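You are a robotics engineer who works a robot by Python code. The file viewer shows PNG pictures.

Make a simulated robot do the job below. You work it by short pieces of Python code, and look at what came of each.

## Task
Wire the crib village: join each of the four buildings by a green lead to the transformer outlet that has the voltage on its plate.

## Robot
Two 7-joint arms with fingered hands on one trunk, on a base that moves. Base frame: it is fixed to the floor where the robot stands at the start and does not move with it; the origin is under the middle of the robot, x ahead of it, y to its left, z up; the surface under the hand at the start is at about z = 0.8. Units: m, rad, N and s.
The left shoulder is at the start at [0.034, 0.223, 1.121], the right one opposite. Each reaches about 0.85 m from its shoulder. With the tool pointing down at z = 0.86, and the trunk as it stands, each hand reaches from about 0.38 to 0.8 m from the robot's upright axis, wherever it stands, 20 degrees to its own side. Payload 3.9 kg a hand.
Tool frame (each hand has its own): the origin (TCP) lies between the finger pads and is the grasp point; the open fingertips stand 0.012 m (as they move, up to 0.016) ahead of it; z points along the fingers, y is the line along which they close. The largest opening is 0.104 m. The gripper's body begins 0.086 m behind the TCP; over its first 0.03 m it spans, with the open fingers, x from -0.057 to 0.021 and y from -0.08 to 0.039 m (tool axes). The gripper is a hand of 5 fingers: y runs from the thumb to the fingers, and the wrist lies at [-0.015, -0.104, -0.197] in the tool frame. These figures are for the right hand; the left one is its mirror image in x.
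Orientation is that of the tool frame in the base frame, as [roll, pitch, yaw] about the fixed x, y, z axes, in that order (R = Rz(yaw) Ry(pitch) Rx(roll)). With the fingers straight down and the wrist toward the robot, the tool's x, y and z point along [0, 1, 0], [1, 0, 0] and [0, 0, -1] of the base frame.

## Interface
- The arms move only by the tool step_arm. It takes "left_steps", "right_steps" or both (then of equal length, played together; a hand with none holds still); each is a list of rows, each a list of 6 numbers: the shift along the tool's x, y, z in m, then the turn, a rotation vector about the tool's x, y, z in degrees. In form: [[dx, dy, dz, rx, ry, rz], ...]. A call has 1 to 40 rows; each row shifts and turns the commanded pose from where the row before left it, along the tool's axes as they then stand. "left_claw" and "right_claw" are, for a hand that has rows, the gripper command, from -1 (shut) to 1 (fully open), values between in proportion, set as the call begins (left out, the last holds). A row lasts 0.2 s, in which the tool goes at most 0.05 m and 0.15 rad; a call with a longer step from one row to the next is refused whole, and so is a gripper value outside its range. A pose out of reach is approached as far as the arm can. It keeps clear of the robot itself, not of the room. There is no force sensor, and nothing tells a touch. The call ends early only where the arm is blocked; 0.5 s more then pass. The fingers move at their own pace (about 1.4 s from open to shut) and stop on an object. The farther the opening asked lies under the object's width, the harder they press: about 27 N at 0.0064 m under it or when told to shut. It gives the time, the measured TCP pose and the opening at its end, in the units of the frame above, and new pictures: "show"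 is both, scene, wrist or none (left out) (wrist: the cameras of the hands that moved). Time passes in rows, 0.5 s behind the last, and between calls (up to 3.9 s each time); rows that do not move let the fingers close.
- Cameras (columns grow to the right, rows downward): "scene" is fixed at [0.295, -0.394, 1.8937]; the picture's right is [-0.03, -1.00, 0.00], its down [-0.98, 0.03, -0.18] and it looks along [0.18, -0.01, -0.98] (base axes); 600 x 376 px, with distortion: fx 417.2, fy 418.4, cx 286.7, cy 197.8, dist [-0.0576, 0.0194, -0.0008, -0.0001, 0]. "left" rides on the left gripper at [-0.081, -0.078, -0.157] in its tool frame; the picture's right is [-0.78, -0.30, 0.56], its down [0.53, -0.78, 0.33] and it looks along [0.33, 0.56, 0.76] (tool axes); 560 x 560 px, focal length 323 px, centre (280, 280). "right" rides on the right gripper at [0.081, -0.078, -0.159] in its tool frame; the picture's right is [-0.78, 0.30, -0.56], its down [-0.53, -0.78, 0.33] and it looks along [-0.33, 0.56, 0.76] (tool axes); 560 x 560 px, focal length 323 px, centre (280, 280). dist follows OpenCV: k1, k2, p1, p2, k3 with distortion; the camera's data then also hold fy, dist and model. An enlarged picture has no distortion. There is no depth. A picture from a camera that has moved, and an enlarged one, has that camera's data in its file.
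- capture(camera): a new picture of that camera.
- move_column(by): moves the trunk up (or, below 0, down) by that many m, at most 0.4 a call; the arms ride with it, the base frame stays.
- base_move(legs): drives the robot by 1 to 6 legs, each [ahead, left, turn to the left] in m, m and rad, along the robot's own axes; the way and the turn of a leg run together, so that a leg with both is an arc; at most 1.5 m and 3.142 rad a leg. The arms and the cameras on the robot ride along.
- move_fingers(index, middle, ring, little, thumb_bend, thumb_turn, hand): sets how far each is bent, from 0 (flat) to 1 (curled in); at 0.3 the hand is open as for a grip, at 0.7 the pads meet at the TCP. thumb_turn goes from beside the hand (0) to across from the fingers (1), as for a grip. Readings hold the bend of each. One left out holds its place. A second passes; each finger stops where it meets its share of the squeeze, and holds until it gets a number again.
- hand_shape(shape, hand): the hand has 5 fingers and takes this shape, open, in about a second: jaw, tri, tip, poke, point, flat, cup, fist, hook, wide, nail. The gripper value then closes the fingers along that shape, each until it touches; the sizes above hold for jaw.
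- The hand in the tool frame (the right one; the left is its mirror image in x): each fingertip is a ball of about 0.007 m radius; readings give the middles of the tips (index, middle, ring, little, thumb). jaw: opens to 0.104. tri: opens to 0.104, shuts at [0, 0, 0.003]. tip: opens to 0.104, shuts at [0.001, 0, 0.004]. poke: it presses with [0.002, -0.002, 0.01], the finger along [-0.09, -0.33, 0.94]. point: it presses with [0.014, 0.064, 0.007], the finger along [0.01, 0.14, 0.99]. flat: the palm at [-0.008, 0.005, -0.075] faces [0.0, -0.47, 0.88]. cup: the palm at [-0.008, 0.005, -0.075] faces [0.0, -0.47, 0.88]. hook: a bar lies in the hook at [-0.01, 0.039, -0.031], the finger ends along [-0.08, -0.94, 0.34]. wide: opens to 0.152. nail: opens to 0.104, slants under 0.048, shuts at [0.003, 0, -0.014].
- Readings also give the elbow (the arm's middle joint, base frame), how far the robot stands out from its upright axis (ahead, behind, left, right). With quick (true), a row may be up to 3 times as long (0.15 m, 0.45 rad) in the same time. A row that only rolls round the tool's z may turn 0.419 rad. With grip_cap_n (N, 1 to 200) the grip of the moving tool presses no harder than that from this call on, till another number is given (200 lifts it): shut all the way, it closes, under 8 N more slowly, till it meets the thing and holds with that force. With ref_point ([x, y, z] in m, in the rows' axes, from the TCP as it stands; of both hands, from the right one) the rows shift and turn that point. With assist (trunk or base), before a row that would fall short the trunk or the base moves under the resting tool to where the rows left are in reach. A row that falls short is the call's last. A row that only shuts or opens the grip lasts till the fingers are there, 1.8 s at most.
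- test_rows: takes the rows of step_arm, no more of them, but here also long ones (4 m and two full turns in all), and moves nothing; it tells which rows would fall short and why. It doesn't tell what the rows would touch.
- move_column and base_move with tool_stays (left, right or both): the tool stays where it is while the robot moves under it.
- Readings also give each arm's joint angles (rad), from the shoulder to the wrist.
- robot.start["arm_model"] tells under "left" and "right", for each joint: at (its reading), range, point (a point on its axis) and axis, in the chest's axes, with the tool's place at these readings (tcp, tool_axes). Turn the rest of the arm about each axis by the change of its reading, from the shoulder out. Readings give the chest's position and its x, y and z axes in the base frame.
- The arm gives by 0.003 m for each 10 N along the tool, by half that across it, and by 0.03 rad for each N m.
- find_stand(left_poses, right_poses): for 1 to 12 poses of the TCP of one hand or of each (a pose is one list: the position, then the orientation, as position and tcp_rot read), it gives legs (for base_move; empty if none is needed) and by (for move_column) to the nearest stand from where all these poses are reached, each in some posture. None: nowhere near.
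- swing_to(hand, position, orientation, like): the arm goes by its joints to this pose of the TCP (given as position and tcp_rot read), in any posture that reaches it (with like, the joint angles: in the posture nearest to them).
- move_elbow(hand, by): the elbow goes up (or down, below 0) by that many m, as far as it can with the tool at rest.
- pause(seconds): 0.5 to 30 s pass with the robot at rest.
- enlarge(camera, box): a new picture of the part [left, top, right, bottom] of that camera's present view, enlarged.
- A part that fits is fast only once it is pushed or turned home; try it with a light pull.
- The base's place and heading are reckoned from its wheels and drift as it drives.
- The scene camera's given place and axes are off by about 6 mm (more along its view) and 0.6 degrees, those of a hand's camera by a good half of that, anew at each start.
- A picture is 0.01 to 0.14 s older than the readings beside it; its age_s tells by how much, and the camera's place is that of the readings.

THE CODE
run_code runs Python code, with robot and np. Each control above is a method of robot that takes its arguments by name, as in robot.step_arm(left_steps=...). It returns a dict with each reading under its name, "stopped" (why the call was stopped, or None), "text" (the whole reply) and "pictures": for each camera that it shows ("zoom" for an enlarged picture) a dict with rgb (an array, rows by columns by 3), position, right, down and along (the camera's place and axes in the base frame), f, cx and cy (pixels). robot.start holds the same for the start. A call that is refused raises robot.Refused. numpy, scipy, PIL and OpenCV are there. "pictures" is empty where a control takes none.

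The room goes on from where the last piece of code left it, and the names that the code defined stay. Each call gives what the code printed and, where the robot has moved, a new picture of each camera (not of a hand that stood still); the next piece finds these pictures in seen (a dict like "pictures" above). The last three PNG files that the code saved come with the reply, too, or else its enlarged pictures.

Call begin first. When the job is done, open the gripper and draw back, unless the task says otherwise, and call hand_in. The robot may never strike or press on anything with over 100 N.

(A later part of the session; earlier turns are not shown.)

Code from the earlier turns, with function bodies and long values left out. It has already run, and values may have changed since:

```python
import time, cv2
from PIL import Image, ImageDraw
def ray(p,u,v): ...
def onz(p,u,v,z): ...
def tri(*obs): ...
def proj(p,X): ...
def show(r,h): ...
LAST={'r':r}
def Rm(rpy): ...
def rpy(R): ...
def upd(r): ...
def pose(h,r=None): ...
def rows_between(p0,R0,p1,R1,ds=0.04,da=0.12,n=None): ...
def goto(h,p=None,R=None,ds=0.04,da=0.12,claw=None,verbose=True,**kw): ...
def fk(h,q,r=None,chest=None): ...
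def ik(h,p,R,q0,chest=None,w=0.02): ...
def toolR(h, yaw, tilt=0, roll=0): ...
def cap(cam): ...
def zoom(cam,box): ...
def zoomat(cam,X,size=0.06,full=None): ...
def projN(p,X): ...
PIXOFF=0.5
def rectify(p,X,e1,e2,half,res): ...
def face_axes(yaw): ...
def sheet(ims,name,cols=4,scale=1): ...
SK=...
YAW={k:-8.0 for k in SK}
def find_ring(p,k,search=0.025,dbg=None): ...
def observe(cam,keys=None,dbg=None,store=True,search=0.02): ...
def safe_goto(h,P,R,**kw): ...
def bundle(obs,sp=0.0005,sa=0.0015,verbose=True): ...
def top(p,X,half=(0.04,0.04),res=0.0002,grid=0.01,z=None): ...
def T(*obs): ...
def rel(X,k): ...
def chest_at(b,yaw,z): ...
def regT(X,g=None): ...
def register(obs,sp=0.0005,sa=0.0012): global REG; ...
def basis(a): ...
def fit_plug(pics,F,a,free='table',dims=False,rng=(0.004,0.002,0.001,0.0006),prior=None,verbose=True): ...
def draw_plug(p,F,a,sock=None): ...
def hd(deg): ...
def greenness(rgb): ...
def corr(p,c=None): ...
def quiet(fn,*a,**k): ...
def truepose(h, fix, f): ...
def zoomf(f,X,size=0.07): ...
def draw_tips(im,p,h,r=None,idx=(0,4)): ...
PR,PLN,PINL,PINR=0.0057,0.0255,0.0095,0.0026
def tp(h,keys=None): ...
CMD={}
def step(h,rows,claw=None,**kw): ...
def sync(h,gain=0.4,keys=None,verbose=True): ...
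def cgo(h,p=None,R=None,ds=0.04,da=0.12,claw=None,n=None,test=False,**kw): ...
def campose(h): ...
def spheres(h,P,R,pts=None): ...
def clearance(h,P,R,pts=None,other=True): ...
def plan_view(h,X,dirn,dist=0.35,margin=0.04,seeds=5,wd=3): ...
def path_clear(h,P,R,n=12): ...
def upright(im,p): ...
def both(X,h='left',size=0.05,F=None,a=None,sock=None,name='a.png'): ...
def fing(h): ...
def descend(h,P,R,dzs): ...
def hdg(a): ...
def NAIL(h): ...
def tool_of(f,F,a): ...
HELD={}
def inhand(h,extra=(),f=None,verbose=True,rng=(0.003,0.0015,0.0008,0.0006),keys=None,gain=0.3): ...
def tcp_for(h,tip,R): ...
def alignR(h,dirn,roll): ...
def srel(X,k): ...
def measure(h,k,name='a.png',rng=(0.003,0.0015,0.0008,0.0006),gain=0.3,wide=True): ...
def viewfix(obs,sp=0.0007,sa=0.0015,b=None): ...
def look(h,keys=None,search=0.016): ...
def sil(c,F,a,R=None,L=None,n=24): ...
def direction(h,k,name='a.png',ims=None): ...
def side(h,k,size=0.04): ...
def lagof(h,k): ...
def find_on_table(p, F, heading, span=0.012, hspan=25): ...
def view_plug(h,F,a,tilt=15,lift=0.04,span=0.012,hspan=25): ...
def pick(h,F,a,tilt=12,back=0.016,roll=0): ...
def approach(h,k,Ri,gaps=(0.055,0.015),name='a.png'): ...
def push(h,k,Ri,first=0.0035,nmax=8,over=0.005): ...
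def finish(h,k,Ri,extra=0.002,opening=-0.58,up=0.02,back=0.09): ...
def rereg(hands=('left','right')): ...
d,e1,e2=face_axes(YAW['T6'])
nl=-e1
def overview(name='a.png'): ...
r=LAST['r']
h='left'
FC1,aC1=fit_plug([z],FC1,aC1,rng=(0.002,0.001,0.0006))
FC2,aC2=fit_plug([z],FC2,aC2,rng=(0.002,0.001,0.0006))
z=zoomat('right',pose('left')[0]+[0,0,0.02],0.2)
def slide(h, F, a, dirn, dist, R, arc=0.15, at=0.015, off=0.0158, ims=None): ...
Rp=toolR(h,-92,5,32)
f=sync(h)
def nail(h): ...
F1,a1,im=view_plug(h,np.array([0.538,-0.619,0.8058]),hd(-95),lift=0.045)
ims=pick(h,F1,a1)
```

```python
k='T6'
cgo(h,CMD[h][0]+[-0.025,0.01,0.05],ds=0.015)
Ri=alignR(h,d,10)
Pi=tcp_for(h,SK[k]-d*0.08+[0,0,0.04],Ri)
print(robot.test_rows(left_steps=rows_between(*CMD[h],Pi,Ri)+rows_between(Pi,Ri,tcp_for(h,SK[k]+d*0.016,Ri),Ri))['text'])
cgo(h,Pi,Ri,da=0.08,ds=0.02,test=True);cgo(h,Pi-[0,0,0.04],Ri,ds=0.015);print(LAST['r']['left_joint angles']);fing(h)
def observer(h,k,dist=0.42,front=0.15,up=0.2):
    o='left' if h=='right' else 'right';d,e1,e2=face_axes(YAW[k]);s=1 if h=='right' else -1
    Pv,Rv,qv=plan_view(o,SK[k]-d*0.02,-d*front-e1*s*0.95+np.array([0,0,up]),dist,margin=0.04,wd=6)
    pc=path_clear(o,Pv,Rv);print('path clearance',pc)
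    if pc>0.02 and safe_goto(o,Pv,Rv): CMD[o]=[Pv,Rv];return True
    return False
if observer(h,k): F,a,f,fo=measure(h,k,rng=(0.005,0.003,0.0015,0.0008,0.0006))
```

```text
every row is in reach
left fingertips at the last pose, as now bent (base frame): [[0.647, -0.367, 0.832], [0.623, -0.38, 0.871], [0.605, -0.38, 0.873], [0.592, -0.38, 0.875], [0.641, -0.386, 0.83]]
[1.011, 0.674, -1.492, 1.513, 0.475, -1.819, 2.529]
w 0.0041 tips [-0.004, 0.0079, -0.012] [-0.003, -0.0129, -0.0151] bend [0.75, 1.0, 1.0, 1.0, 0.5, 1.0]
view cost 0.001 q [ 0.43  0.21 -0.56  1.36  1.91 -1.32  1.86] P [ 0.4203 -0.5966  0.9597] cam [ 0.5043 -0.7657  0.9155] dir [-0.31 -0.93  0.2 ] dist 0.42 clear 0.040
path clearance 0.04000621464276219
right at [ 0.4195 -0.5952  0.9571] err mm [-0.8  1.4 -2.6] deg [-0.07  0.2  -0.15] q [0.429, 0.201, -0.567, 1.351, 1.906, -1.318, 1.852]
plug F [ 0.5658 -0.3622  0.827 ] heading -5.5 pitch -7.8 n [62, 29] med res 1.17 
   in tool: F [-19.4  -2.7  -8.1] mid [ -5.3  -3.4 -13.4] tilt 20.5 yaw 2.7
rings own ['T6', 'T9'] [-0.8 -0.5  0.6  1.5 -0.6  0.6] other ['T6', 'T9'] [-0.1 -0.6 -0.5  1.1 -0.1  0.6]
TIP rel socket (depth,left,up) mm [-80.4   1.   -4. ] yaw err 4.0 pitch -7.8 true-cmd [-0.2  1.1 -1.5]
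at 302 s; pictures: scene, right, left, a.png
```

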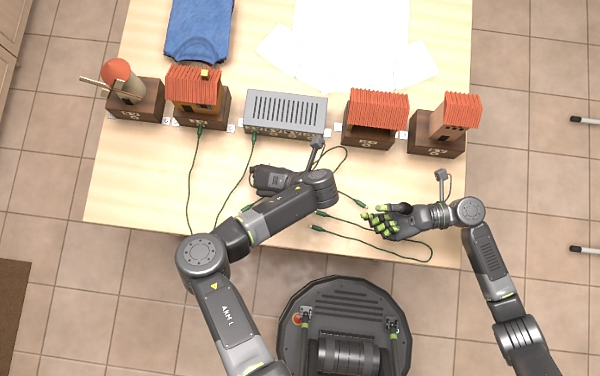

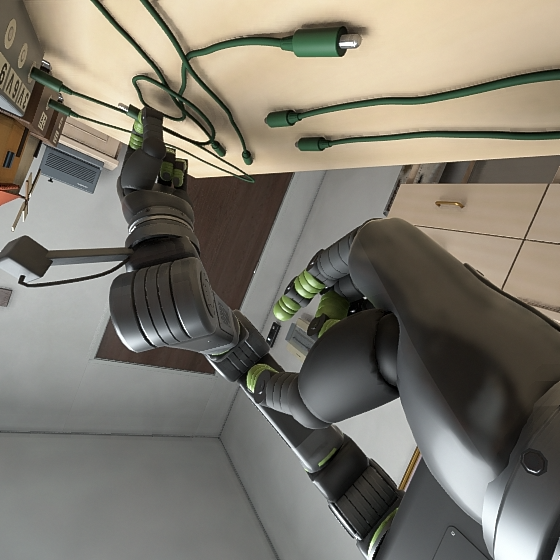

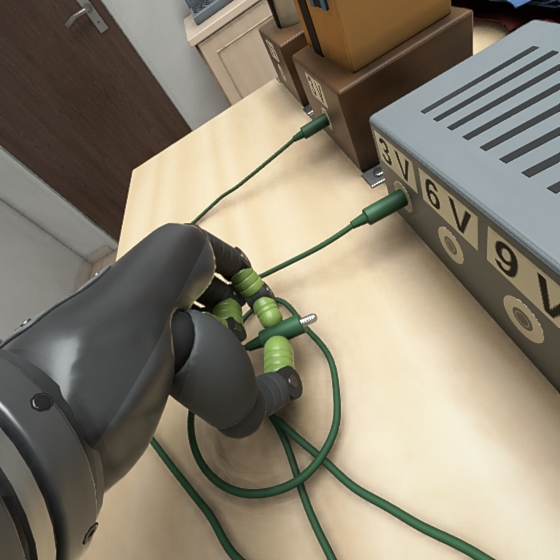

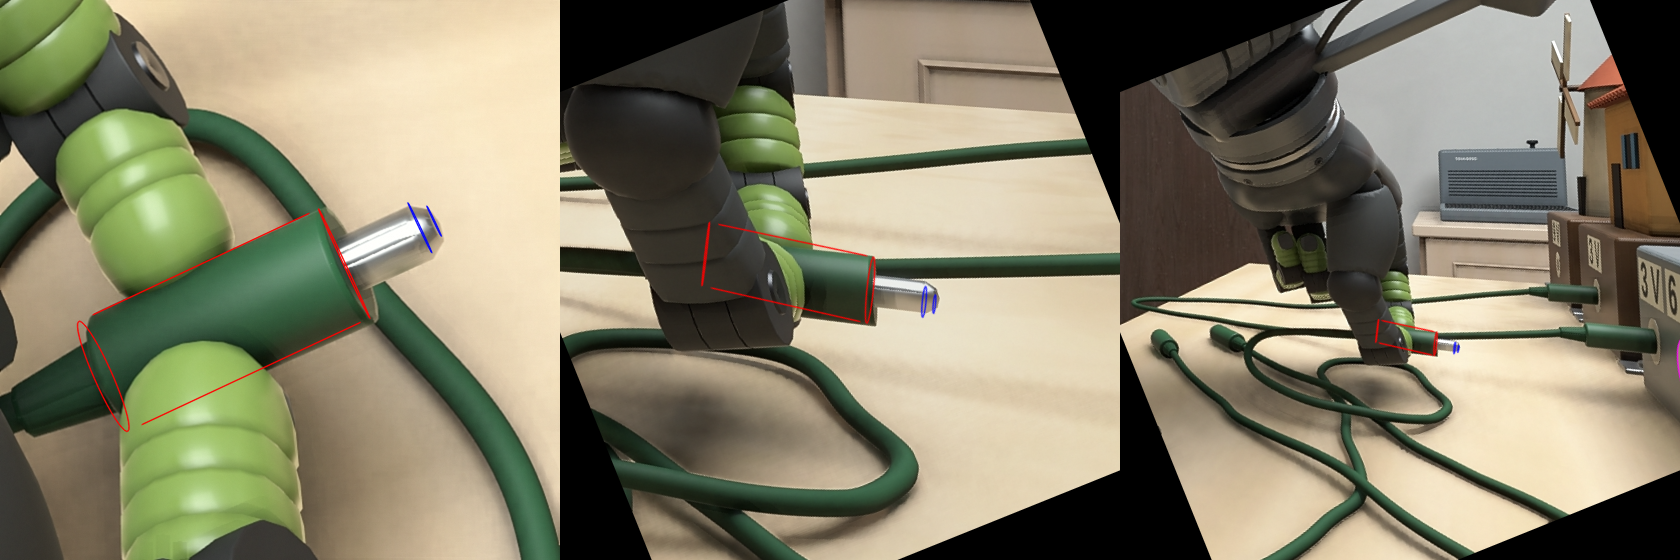

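```python
cgo('right',CMD['right'][0]-nl*0.2+[0,0,0.03],test=True)
Ph=CMD[h][0].copy()
Rl=toolR(h,-45,15,10)
cgo(h,Ph+[-0.04,-0.04,0.10],toolR(h,-25,15,10),ds=0.015,test=True)
cgo(h,Ph+[-0.05,-0.12,0.19],Rl,ds=0.015,test=True);fing(h)
z=zoomat('right',[0.5,-0.4,0.88],0.4);Image.fromarray(upright(z['rgb'],z)).resize((840,840)).save('b.png')
overview()
```

```text
w 0.0045 tips [-0.0047, 0.0074, -0.0136] [-0.003, -0.0129, -0.0151] bend [0.75, 1.0, 1.0, 1.0, 0.5, 1.0]
at 309 s; pictures: scene, right, left, b.png, a.png
```

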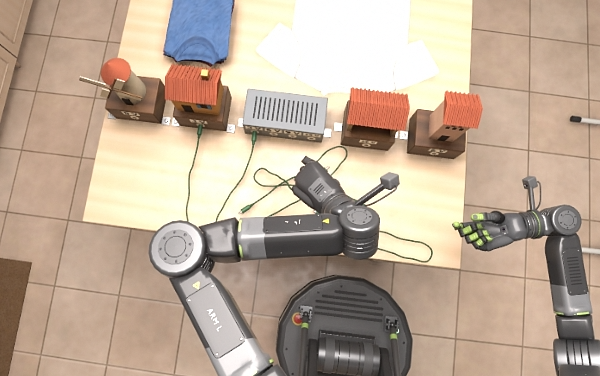

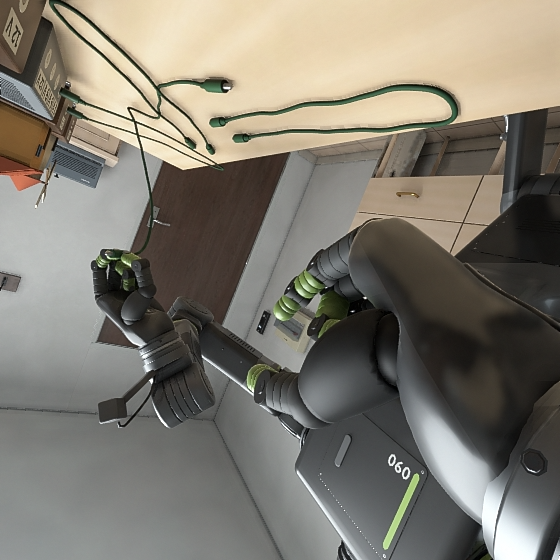

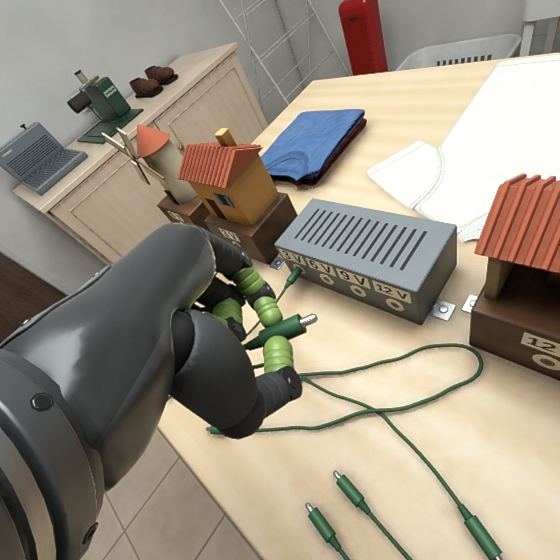

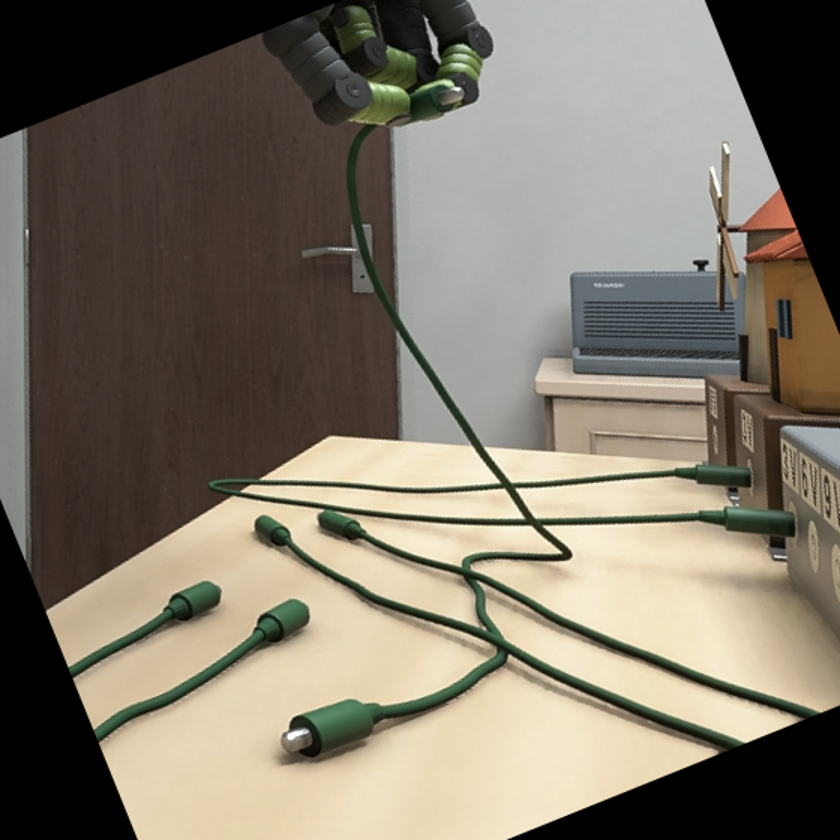

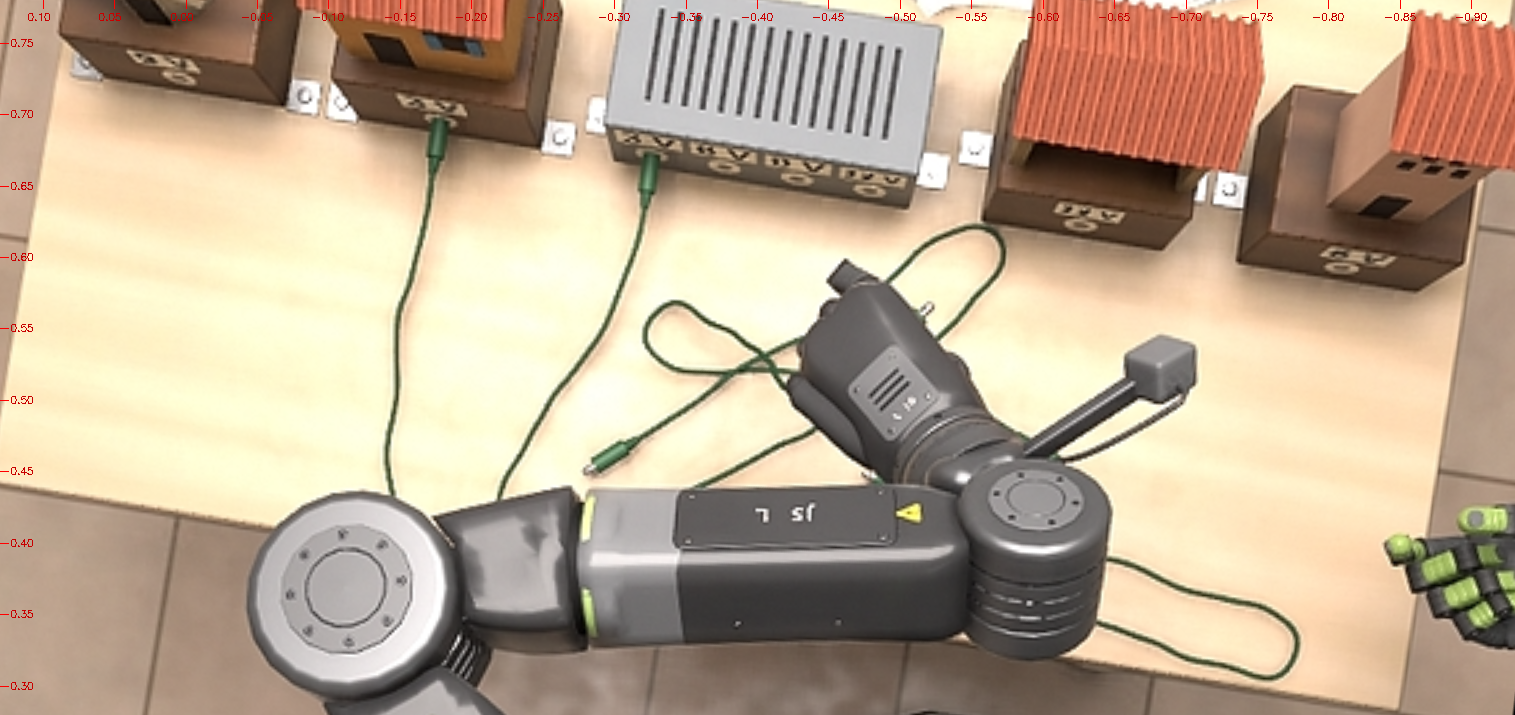

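```python
cgo(h,[0.47,-0.33,1.0],toolR(h,-60,15,5),ds=0.02,test=True)
cgo(h,[0.47,-0.15,0.93],toolR(h,-70,15,5),ds=0.015,test=True)
cgo(h,[0.52,-0.17,0.87],toolR(h,-60,15,5),ds=0.012,test=True)
z=zoomat('right',[0.5,-0.3,0.85],0.4);i1=upright(z['rgb'],z)
cgo(h,[0.54,-0.27,0.845],toolR(h,-40,15,5),ds=0.012,test=True)
Ri=alignR(h,d,10)
cgo(h,tcp_for(h,SK[k]-d*0.075+[0,0,0.005],Ri),Ri,ds=0.012,da=0.08,test=True);fing(h)
z=zoomat('right',[0.5,-0.3,0.85],0.4);sheet([i1,upright(z['rgb'],z)],'b.png',2,1.3)
```

```text
w 0.0042 tips [-0.0041, 0.0078, -0.0135] [-0.0013, -0.0133, -0.0149] bend [0.75, 1.0, 1.0, 1.0, 0.5, 1.0]
at 322 s; pictures: scene, left, b.png
```

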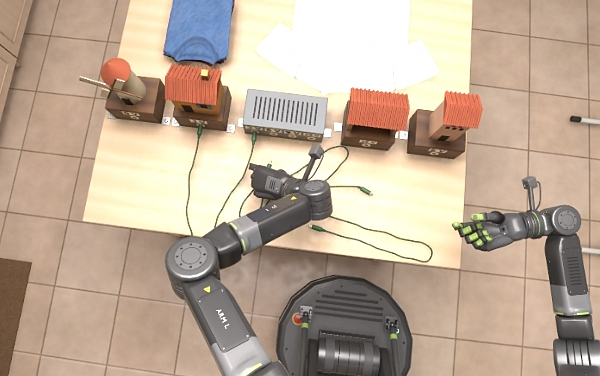

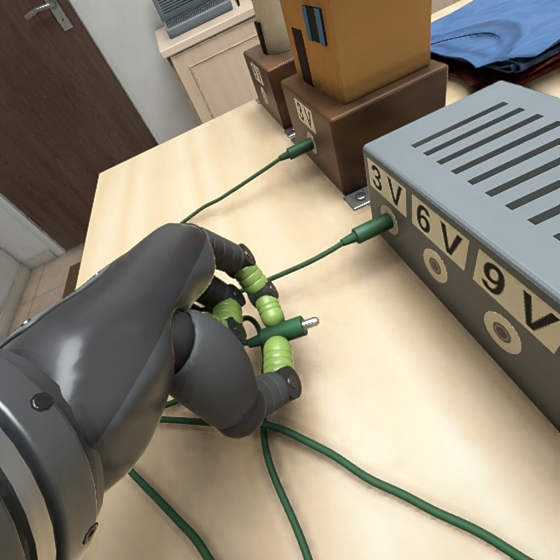

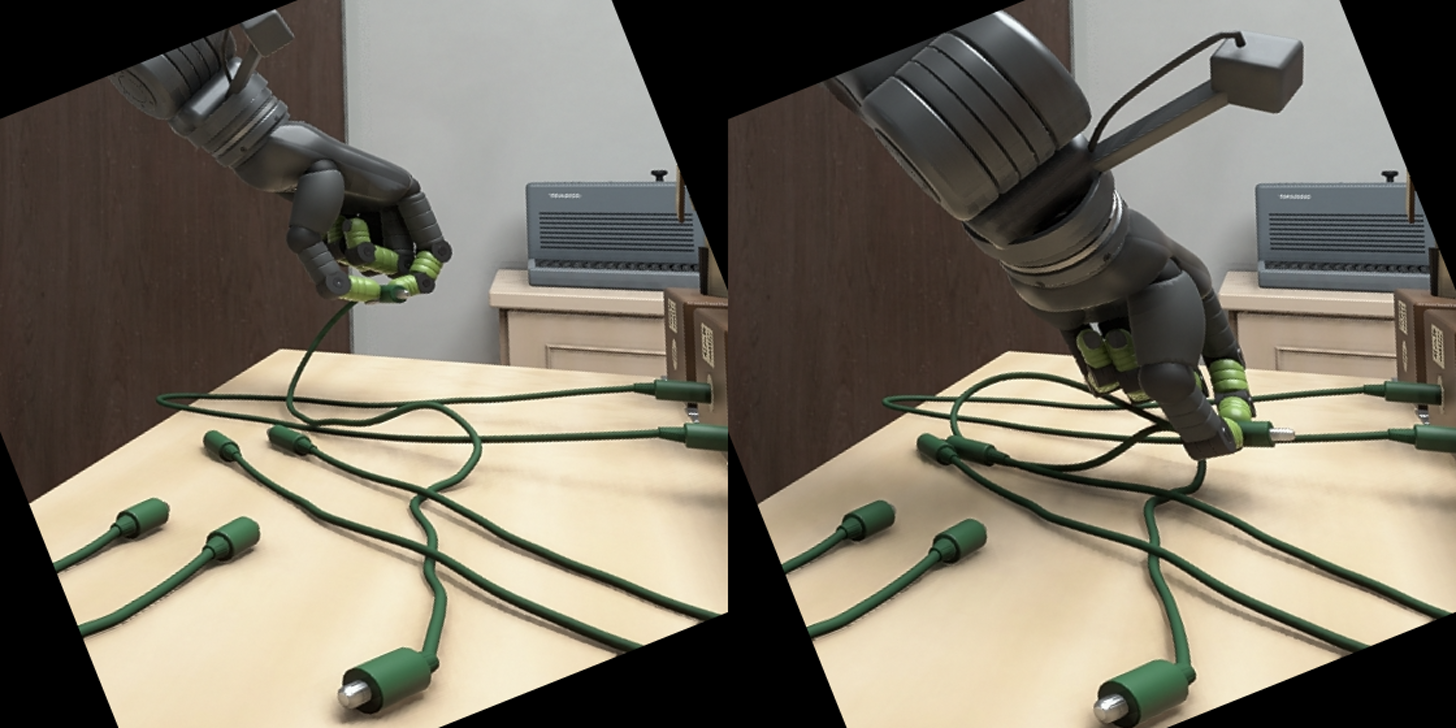

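```python
if observer(h,k,front=0.12):
    F,a,f,fo=measure(h,k,rng=(0.005,0.003,0.0015,0.0008,0.0006))
    F,a,f,fo=measure(h,k,rng=(0.003,0.0015,0.0008,0.0006),gain=0)
    direction(h,k,name='b.png')
```

```text
view cost 0.001 q [ 0.49  0.21 -0.63  1.38  2.12 -0.9   2.13] P [ 0.508  -0.6041  1.0119] cam [ 0.5148 -0.7729  0.9167] dir [-0.28 -0.94  0.2 ] dist 0.43 clear 0.040
path clearance 0.03959247027811347
right at [ 0.5087 -0.6035  1.0112] err mm [ 0.7  0.6 -0.7] deg [-0.07 -0.4   0.33] q [0.443, 0.136, -0.511, 1.379, 1.986, -0.99, 2.175]
plug F [ 0.573  -0.3627  0.8343] heading -13.0 pitch 5.7 n [57, 36] med res 1.10 
   in tool: F [-19.8  -1.3  -6.7] mid [ -5.2  -1.4 -10.5] tilt 14.5 yaw 0.3
rings own ['T6', 'T9'] [-0.2 -0.1 -1.8  1.2  0.1  0.2] other ['T6', 'T9', 'T12'] [ 0.1  0.   0.3 -0.2 -1.2 -0.3]
TIP rel socket (depth,left,up) mm [-73.1   0.5   5.5] yaw err -3.6 pitch 5.7 true-cmd [ 0.7 -0.5  0.3]
plug F [ 0.573  -0.3627  0.8343] heading -13.6 pitch 6.4 n [57, 37] med res 0.92 
   in tool: F [-19.8  -1.3  -6.7] mid [ -5.2  -1.2 -10.3] tilt 13.7 yaw -0.2
rings own ['T6', 'T9'] [-0.2 -0.1 -1.8  1.2  0.1  0.1] other ['T6', 'T9', 'T12'] [ 0.1 -0.   0.3 -0.3 -1.3 -0.3]
TIP rel socket (depth,left,up) mm [-73.2   0.4   5.7] yaw err -4.2 pitch 6.4 true-cmd [ 0.6 -0.5  0.4]
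yaw err -3.9 pitch 5.7 front (own) [-82.4   1.6   4.1] front (other) [-82.8   1.5   4.2] true-cmd [ 0.6 -0.   0.1] inhand [-19.9  -1.1  -6.3]
at 325 s; pictures: scene, right, a.png, b.png
```

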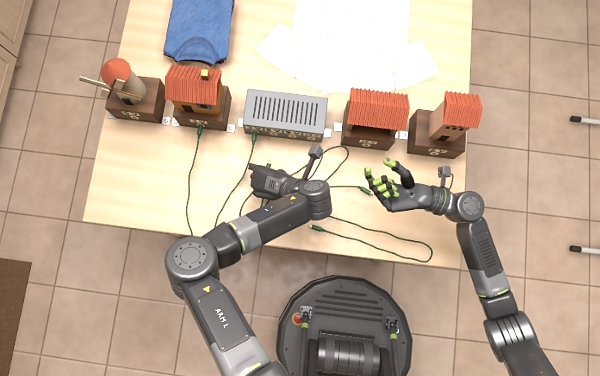

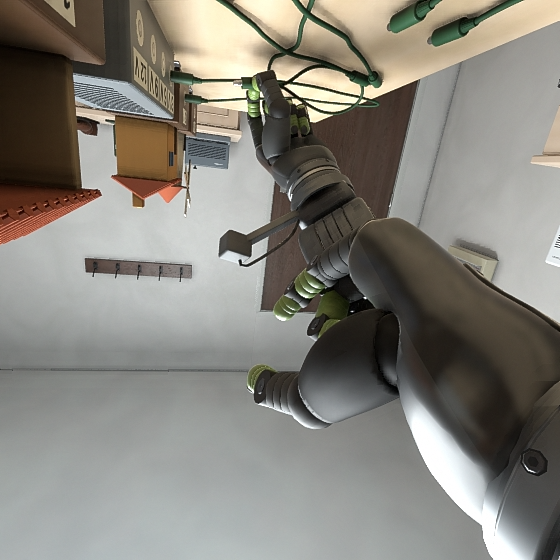

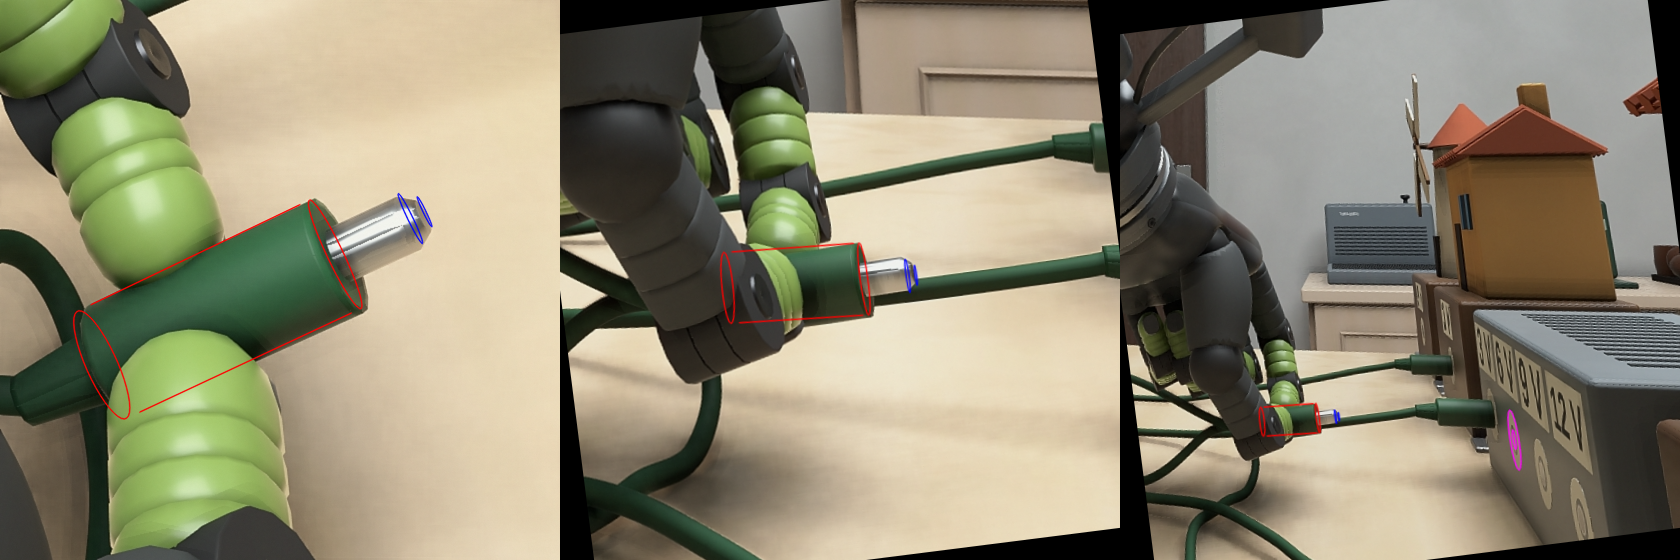

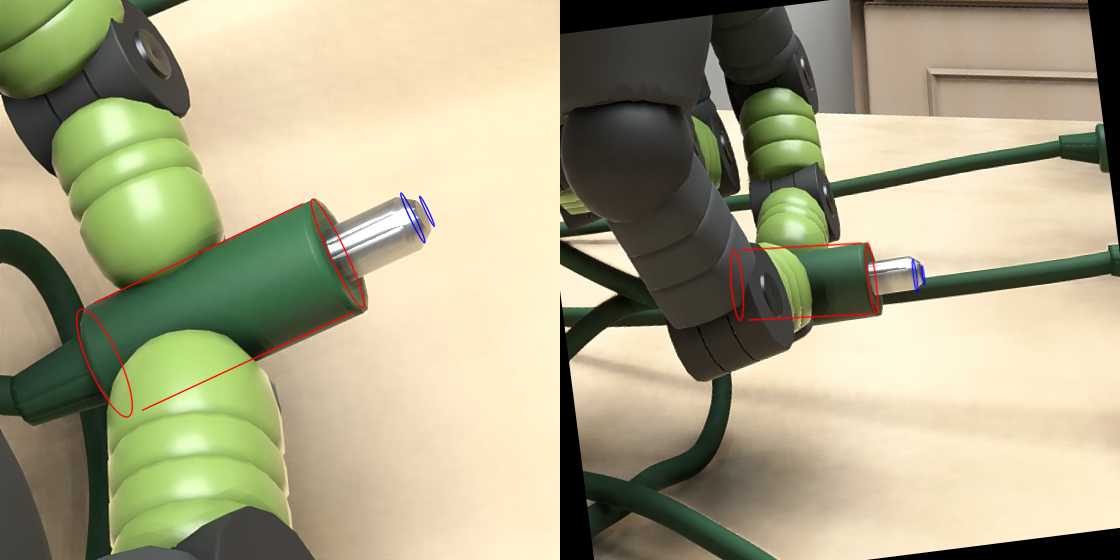

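```python
def approach(h,k,roll,gaps=(0.06,0.035,0.015)):
    d,e1,e2=face_axes(YAW[k]);nl=-e1
    for gap in gaps:
        Ri=alignR(h,d,roll)
        cgo(h,tcp_for(h,SK[k]-d*gap,Ri),Ri,ds=0.01,da=0.05,test=True)
        F,a,f,fo=measure(h,k,name='b.png',rng=(0.004,0.002,0.001,0.0006,0.0006))
    return Ri
def mouth(h,k,Ri):
    d,e1,e2=face_axes(YAW[k]);nl=-e1
    cgo(h,tcp_for(h,SK[k]-d*0.003,Ri),Ri,ds=0.004)
    for i in range(4):
        F,a,f,fo=measure(h,k,name='a.png',rng=(0.003,0.002,0.001,0.0006,0.0006));e=srel(F+a*PINL,k)/1000
        if np.hypot(e[1],e[2])<0.0008 or i==3: break
        cgo(h,CMD[h][0]-0.6*(nl*e[1]+np.array([0,0,e[2]])),Ri,n=2)
    return e
Ri=approach(h,k,10)
```

```text
plug F [ 0.5861 -0.366   0.8308] heading -11.8 pitch 3.5 n [61, 33] med res 0.49 
   in tool: F [-22.3  -1.6  -6.7] mid [-7.5 -1.2 -9.3] tilt 10.0 yaw -1.7
rings own ['T6', 'T9'] [-1.   0.2 -0.4  0.2 -1.1 -0.2] other ['T9', 'T12'] [ 0.1  0.   0.2 -0.4 -1.2 -0.4]
TIP rel socket (depth,left,up) mm [-59.6  -0.5   1.7] yaw err -2.4 pitch 3.5 true-cmd [-1.3  0.5  0.4]
plug F [ 0.6084 -0.3745  0.8338] heading -10.7 pitch 3.4 n [52, 22] med res 1.14 
   in tool: F [-22.1  -4.  -10.9] mid [ -7.2  -3.4 -12.7] tilt 6.7 yaw -2.3
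rings own [] [-0.6  0.  -0.9  0.7 -0.6  0. ] other ['T6', 'T9', 'T12'] [ 0.1 -0.   0.3 -0.4 -1.5 -0.4]
TIP rel socket (depth,left,up) mm [-36.3  -5.    4.6] yaw err -1.3 pitch 3.4 true-cmd [-0.4 -1.2  0.2]
plug F [ 0.6279 -0.3692  0.8275] heading -10.0 pitch 2.1 n [56, 18] med res 0.89 
   in tool: F [-18.8  -0.   -7.3] mid [-3.8  0.6 -8.4] tilt 4.4 yaw -2.4
rings own [] [-0.6  0.  -0.9  0.7 -0.6  0. ] other ['T9', 'T12'] [ 0.1  0.   0.3 -0.3 -1.4 -0.4]
TIP rel socket (depth,left,up) mm [-17.9   3.6  -1.8] yaw err -0.6 pitch 2.1 true-cmd [-0.  -0.6  0.8]
at 329 s; pictures: scene, left, b.png
```

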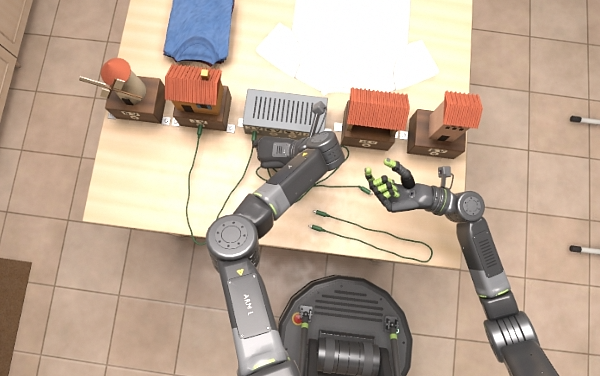

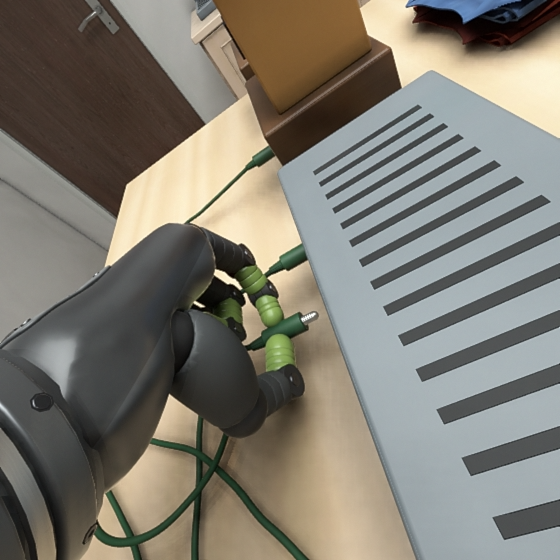

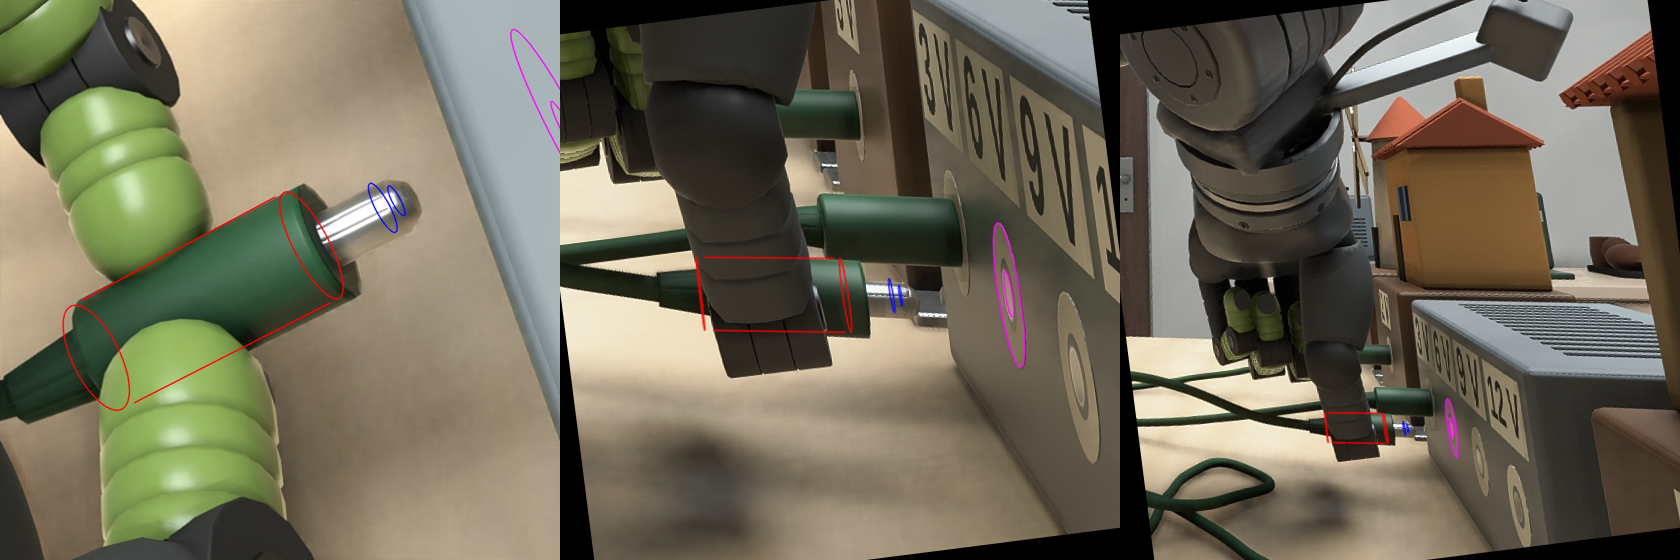

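```python
def outline(c,F,a,skip=(0.010,0.020)):
    w=c['position']-F;wa=w@a;wp=w-wa*a;D=np.linalg.norm(wp);u=wp/D;v=np.cross(a,u);P=[];N=[];W=[]
    def add(p,n,wt): P.append(p);N.append(n);W.append(wt)
    for s in (1,-1):
        for t in np.arange(0.0007,PLN-0.001,0.0006):
            if not skip[0]<t<skip[1]: add(F-a*t+PR*s*v,s*v,1)
        for t in np.arange(0.001,PINL-0.0017,0.0005): add(F+a*t+PINR*s*v,s*v,0.7)
        for t in np.arange(0.0015,0.0085,0.0008): add(F-a*(PLN+t)+(0.0040-t/0.009*0.0014)*s*v,s*v,0.6)
        for t in (0.25,0.5,0.75): add(F+a*(PINL-0.0016*t-0.0002)+s*v*(PINR-0.0011*(1-t)),(s*v+0.7*a),0.7)
        for ph in np.radians(np.linspace(32,75,7)):
            add(F+PR*(np.cos(ph)*u*(-1 if wa>0 else 1)+s*np.sin(ph)*v),a,1)
        for ph in np.radians((50,65)): add(F-a*PLN+(PR-0.0003)*(np.cos(ph)*u*(1 if wa+PLN>0 else -1)+s*np.sin(ph)*v),-a,0.7)
    for ph in np.radians(np.linspace(-28,28,7)): add(F+PR*(np.cos(ph)*u+np.sin(ph)*v),a,1)
    for t in (-0.0009,-0.0003,0.0003,0.0009): add(F+a*(PINL-0.0001)+v*t+u*0.0012*(-1 if wa>0 else 1),a,0.7)
    return np.array(P),np.array(N),np.array(W)
def match2d(p,F,a,skip=(0.010,0.020),rng=0.005,arng=12):
    c=corr(p);sc=c['f']/((F-c['position'])@c['along'])
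    L=np.log(p['rgb'].astype(np.float32)+12);ch=[L.mean(2),(L[...,1]-L[...,0])*2.5,(L[...,1]-L[...,2])*2.0]
    w=F-c['position'];w/=np.linalg.norm(w);v=np.cross(a,w);v/=np.linalg.norm(v);ax=np.cross(w,v)
    P,N,W=outline(c,F,a,skip);uv=projN(c,P);n=projN(c,P+N*1e-4)-uv;n/=np.linalg.norm(n,axis=1)[:,None];o=projN(c,F)
    best=np.zeros(3);H,Wd=L.shape[:2]
    for sig,r_,st,ar,ast in [(0.00025*sc,rng*sc,0.00025*sc,arng,1.5),(max(0.0001*sc,0.9),0.0005*sc,0.00005*sc,1.6,0.2)]:
        gx=[];gy=[]
        for x in ch:
            b=cv2.GaussianBlur(x,(0,0),sig);gy_,gx_=np.gradient(b);gx.append(gx_*sig);gy.append(gy_*sig)
        A=sum(g*g for g in gx);B=sum(g*q for g,q in zip(gx,gy));C=sum(g*g for g in gy)
        g=np.arange(-r_,r_+1e-6,st);DX,DY=[m.ravel() for m in np.meshgrid(g+best[0],g+best[1])];top_=(-1,None)
        for th in np.arange(-ar,ar+1e-6,ast)+best[2]:
            cs,sn=np.cos(np.radians(th)),np.sin(np.radians(th));M=np.array([[cs,-sn],[sn,cs]]);q=(uv-o)@M.T+o-PIXOFF;m=n@M.T
            X=(q[None,:,0]+DX[:,None]).astype(np.float32);Y=(q[None,:,1]+DY[:,None]).astype(np.float32)
            a_,b_,c_=[cv2.remap(I.astype(np.float32),X,Y,cv2.INTER_LINEAR) for I in (A,B,C)]
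            gn=np.sqrt(np.maximum(a_*m[:,0]**2+2*b_*m[:,0]*m[:,1]+c_*m[:,1]**2,0));gt=np.sqrt(np.maximum(a_+c_-gn**2,0))
            e=np.maximum(gn-gt,0);S=(e/(e+0.08))@W/W.sum();i=np.argmax(S)
            if S[i]>top_[0]: top_=(S[i],np.array([DX[i],DY[i],th]))
        best=top_[1]
    cs,sn=np.cos(np.radians(best[2])),np.sin(np.radians(best[2]));M=np.array([[cs,-sn],[sn,cs]]);out=[]
    for X in (F,F+a*0.01):
        q=M@(projN(c,X)-o)+o+best[:2];oo,dd=ray(c,*q);out.append(oo+dd*((X-oo)@w)/(dd@w))
    a1=out[1]-out[0];return out[0],a1/np.linalg.norm(a1),top_[0]
def stereo(h,f,fo,rng=0.005,arng=12):
    Ft,at=HELD[h];F=f['P']+f['R']@Ft;a=f['R']@at
    ps=[zoomf(g,F-a*0.006,0.05) for g in (f,fo)];cs=[corr(p) for p in ps]
    for it in range(2):
        M=[match2d(p,F,a,sk,rng if it==0 else 0.003,arng if it==0 else 4.5) for p,sk in zip(ps,[(0.011,0.020),(0.008,0.0235)])]
        A=np.zeros((3,3));b=np.zeros(3)
        for (F1,a1,s),c,wt in zip(M,cs,(1,2)):
            w=F1-c['position'];w/=np.linalg.norm(w);Q=(np.eye(3)-np.outer(w,w))*wt;A+=Q;b+=Q@F1
        F=np.linalg.solve(A,b);an=np.cross(*[np.cross(F1-c['position'],a1) for (F1,a1,s),c in zip(M,cs)]);an/=np.linalg.norm(an);a=an*np.sign(an@a)
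    gap=[np.linalg.norm(np.cross(F-c['position'],(F1-c['position'])/np.linalg.norm(F1-c['position']))) for (F1,a1,s),c in zip(M,cs)]
    return F,a,ps,M,gap
def measure(h,k,name='a.png',rng=None,gain=0.3,wide=True):
    o='left' if h=='right' else 'right'
    fo,ob=look(o);f=sync(h,gain=gain,verbose=False);F,a,ps,M,gap=stereo(h,f,fo)
    HELD[h]=tool_of(f,F,a);Ft,at=HELD[h]
    print('rings',[x['k'] for x in f['ob']],[x['k'] for x in ob],'scores %.2f %.2f'%(M[0][2],M[1][2]),'gap',(np.array(gap)*1000).round(1),'in tool mid',((Ft-at*0.015)*1000).round(1),'tilt %.1f'%np.degrees(np.arcsin(at[2])))
    print('   TIP (depth,left,up) mm',srel(F+a*PINL,k).round(1),'yaw err %.1f pitch %.1f'%(hdg(a)-YAW[k],np.degrees(np.arcsin(a[2]))),'true-cmd',((f['P']-CMD[h][0])*1000).round(1))
    if name:
        ims=[draw_plug(ps[0],*M[0][:2],k),upright(draw_plug(ps[1],*M[1][:2],k),ps[1])]
        if wide:
            z=zoomf(fo,(F+SK[k])/2+[0,0,0.06],0.26);ims.append(upright(z['rgb'],z))
        sheet(ims,name,3)
    return F,a,f,fo
HELD[h]=(np.array([-0.021,-0.0015,-0.009]),HELD[h][1])
t0=time.time();F,a,f,fo=measure(h,k,gain=0);print(time.time()-t0)
```

```text
rings [] ['T9', 'T12'] scores 0.50 0.59 gap [0.9 0.4] in tool mid [-6.5 -0.4 -8.7] tilt 6.8
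   TIP (depth,left,up) mm [-15.2   3.   -2.4] yaw err 0.3 pitch -0.1 true-cmd [-0.  -0.6  0.8]
23.894709587097168
at 329 s; pictures: a.png
```

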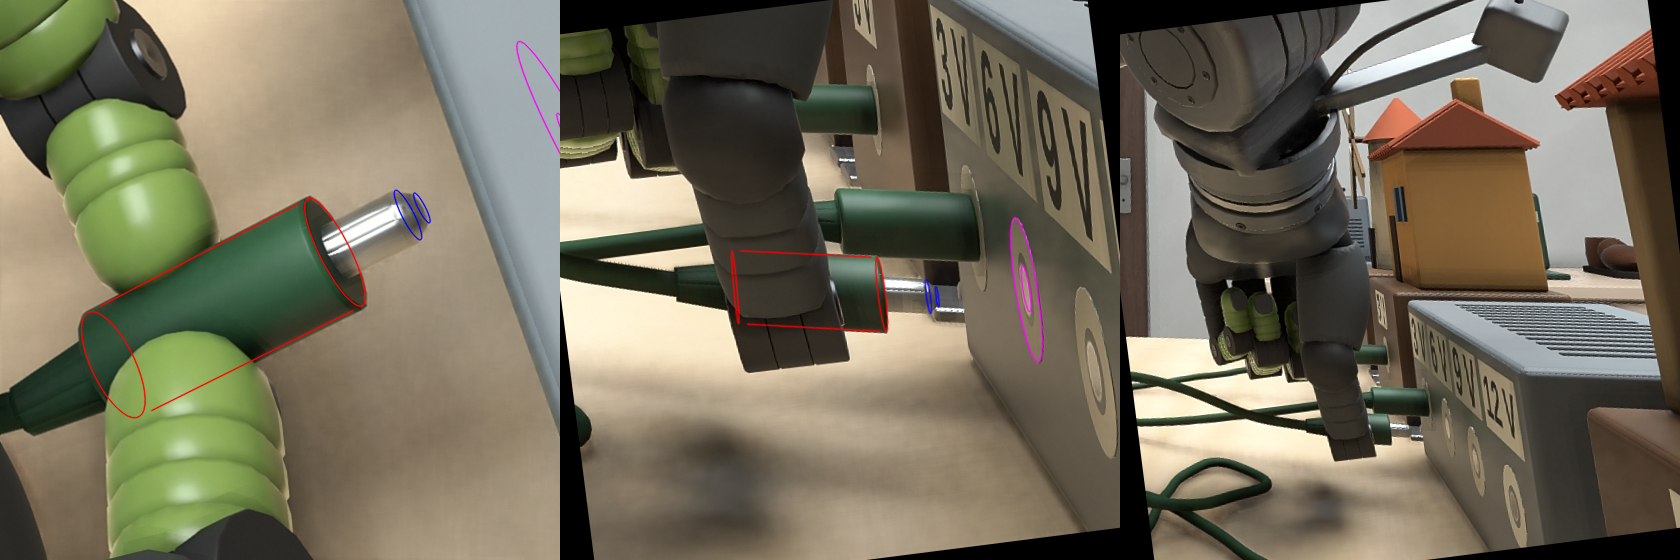

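```python
def approach(h,k,roll,gaps=(0.065,0.02)):
    d,e1,e2=face_axes(YAW[k]);nl=-e1
    for gap in gaps:
        Ri=alignR(h,d,roll)
        cgo(h,tcp_for(h,SK[k]-d*gap,Ri),Ri,ds=0.01,da=0.05,test=True)
        F,a,f,fo=measure(h,k,name='b%d.png'%(gap*1000))
    return Ri
Ri=approach(h,k,10,(0.075,0.02))
e=mouth(h,k,Ri)
```

```text
rings ['T6', 'T9'] ['T9', 'T12'] scores 0.49 0.62 gap [0. 0.] in tool mid [-5.4 -1.4 -9.8] tilt 5.3
   TIP (depth,left,up) mm [-74.9  -0.    0.9] yaw err 0.4 pitch 1.6 true-cmd [ 1.   0.5 -0.4]
rings [] ['T9', 'T12'] scores 0.51 0.61 gap [0.4 0.2] in tool mid [-6.3 -0.5 -9.8] tilt 6.1
   TIP (depth,left,up) mm [-18.8  -0.1  -1. ] yaw err 0.3 pitch -0.6 true-cmd [ 0.1 -0.9 -0.7]
rings [] ['T12'] scores 0.32 0.55 gap [0.5 0.2] in tool mid [ -6.   -2.1 -10.8] tilt 6.3
   TIP (depth,left,up) mm [-3.2 -1.9 -0.3] yaw err 1.0 pitch -0.8 true-cmd [ 0.1 -0.3 -0.7]
rings [] ['T12'] scores 0.32 0.53 gap [0.6 0.3] in tool mid [-5.5 -0.1 -8.9] tilt 6.7
   TIP (depth,left,up) mm [-2.9  0.8 -0.2] yaw err 1.2 pitch -1.2 true-cmd [ 0.5 -0.8  0.7]
rings [] ['T12'] scores 0.32 0.53 gap [0.7 0.4] in tool mid [-5.5 -0.1 -8.9] tilt 6.5
   TIP (depth,left,up) mm [-3.   1.1 -0.7] yaw err 1.2 pitch -1.1 true-cmd [ 0.3 -0.   0. ]
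rings [] ['T12'] scores 0.32 0.53 gap [0.7 0.4] in tool mid [-5.5 -0.1 -8.9] tilt 6.6
   TIP (depth,left,up) mm [-3.   0.7 -0.3] yaw err 1.4 pitch -1.1 true-cmd [ 0.2  0.1 -0. ]
at 336 s; pictures: scene, left, b75.png, b20.png, a.png
```

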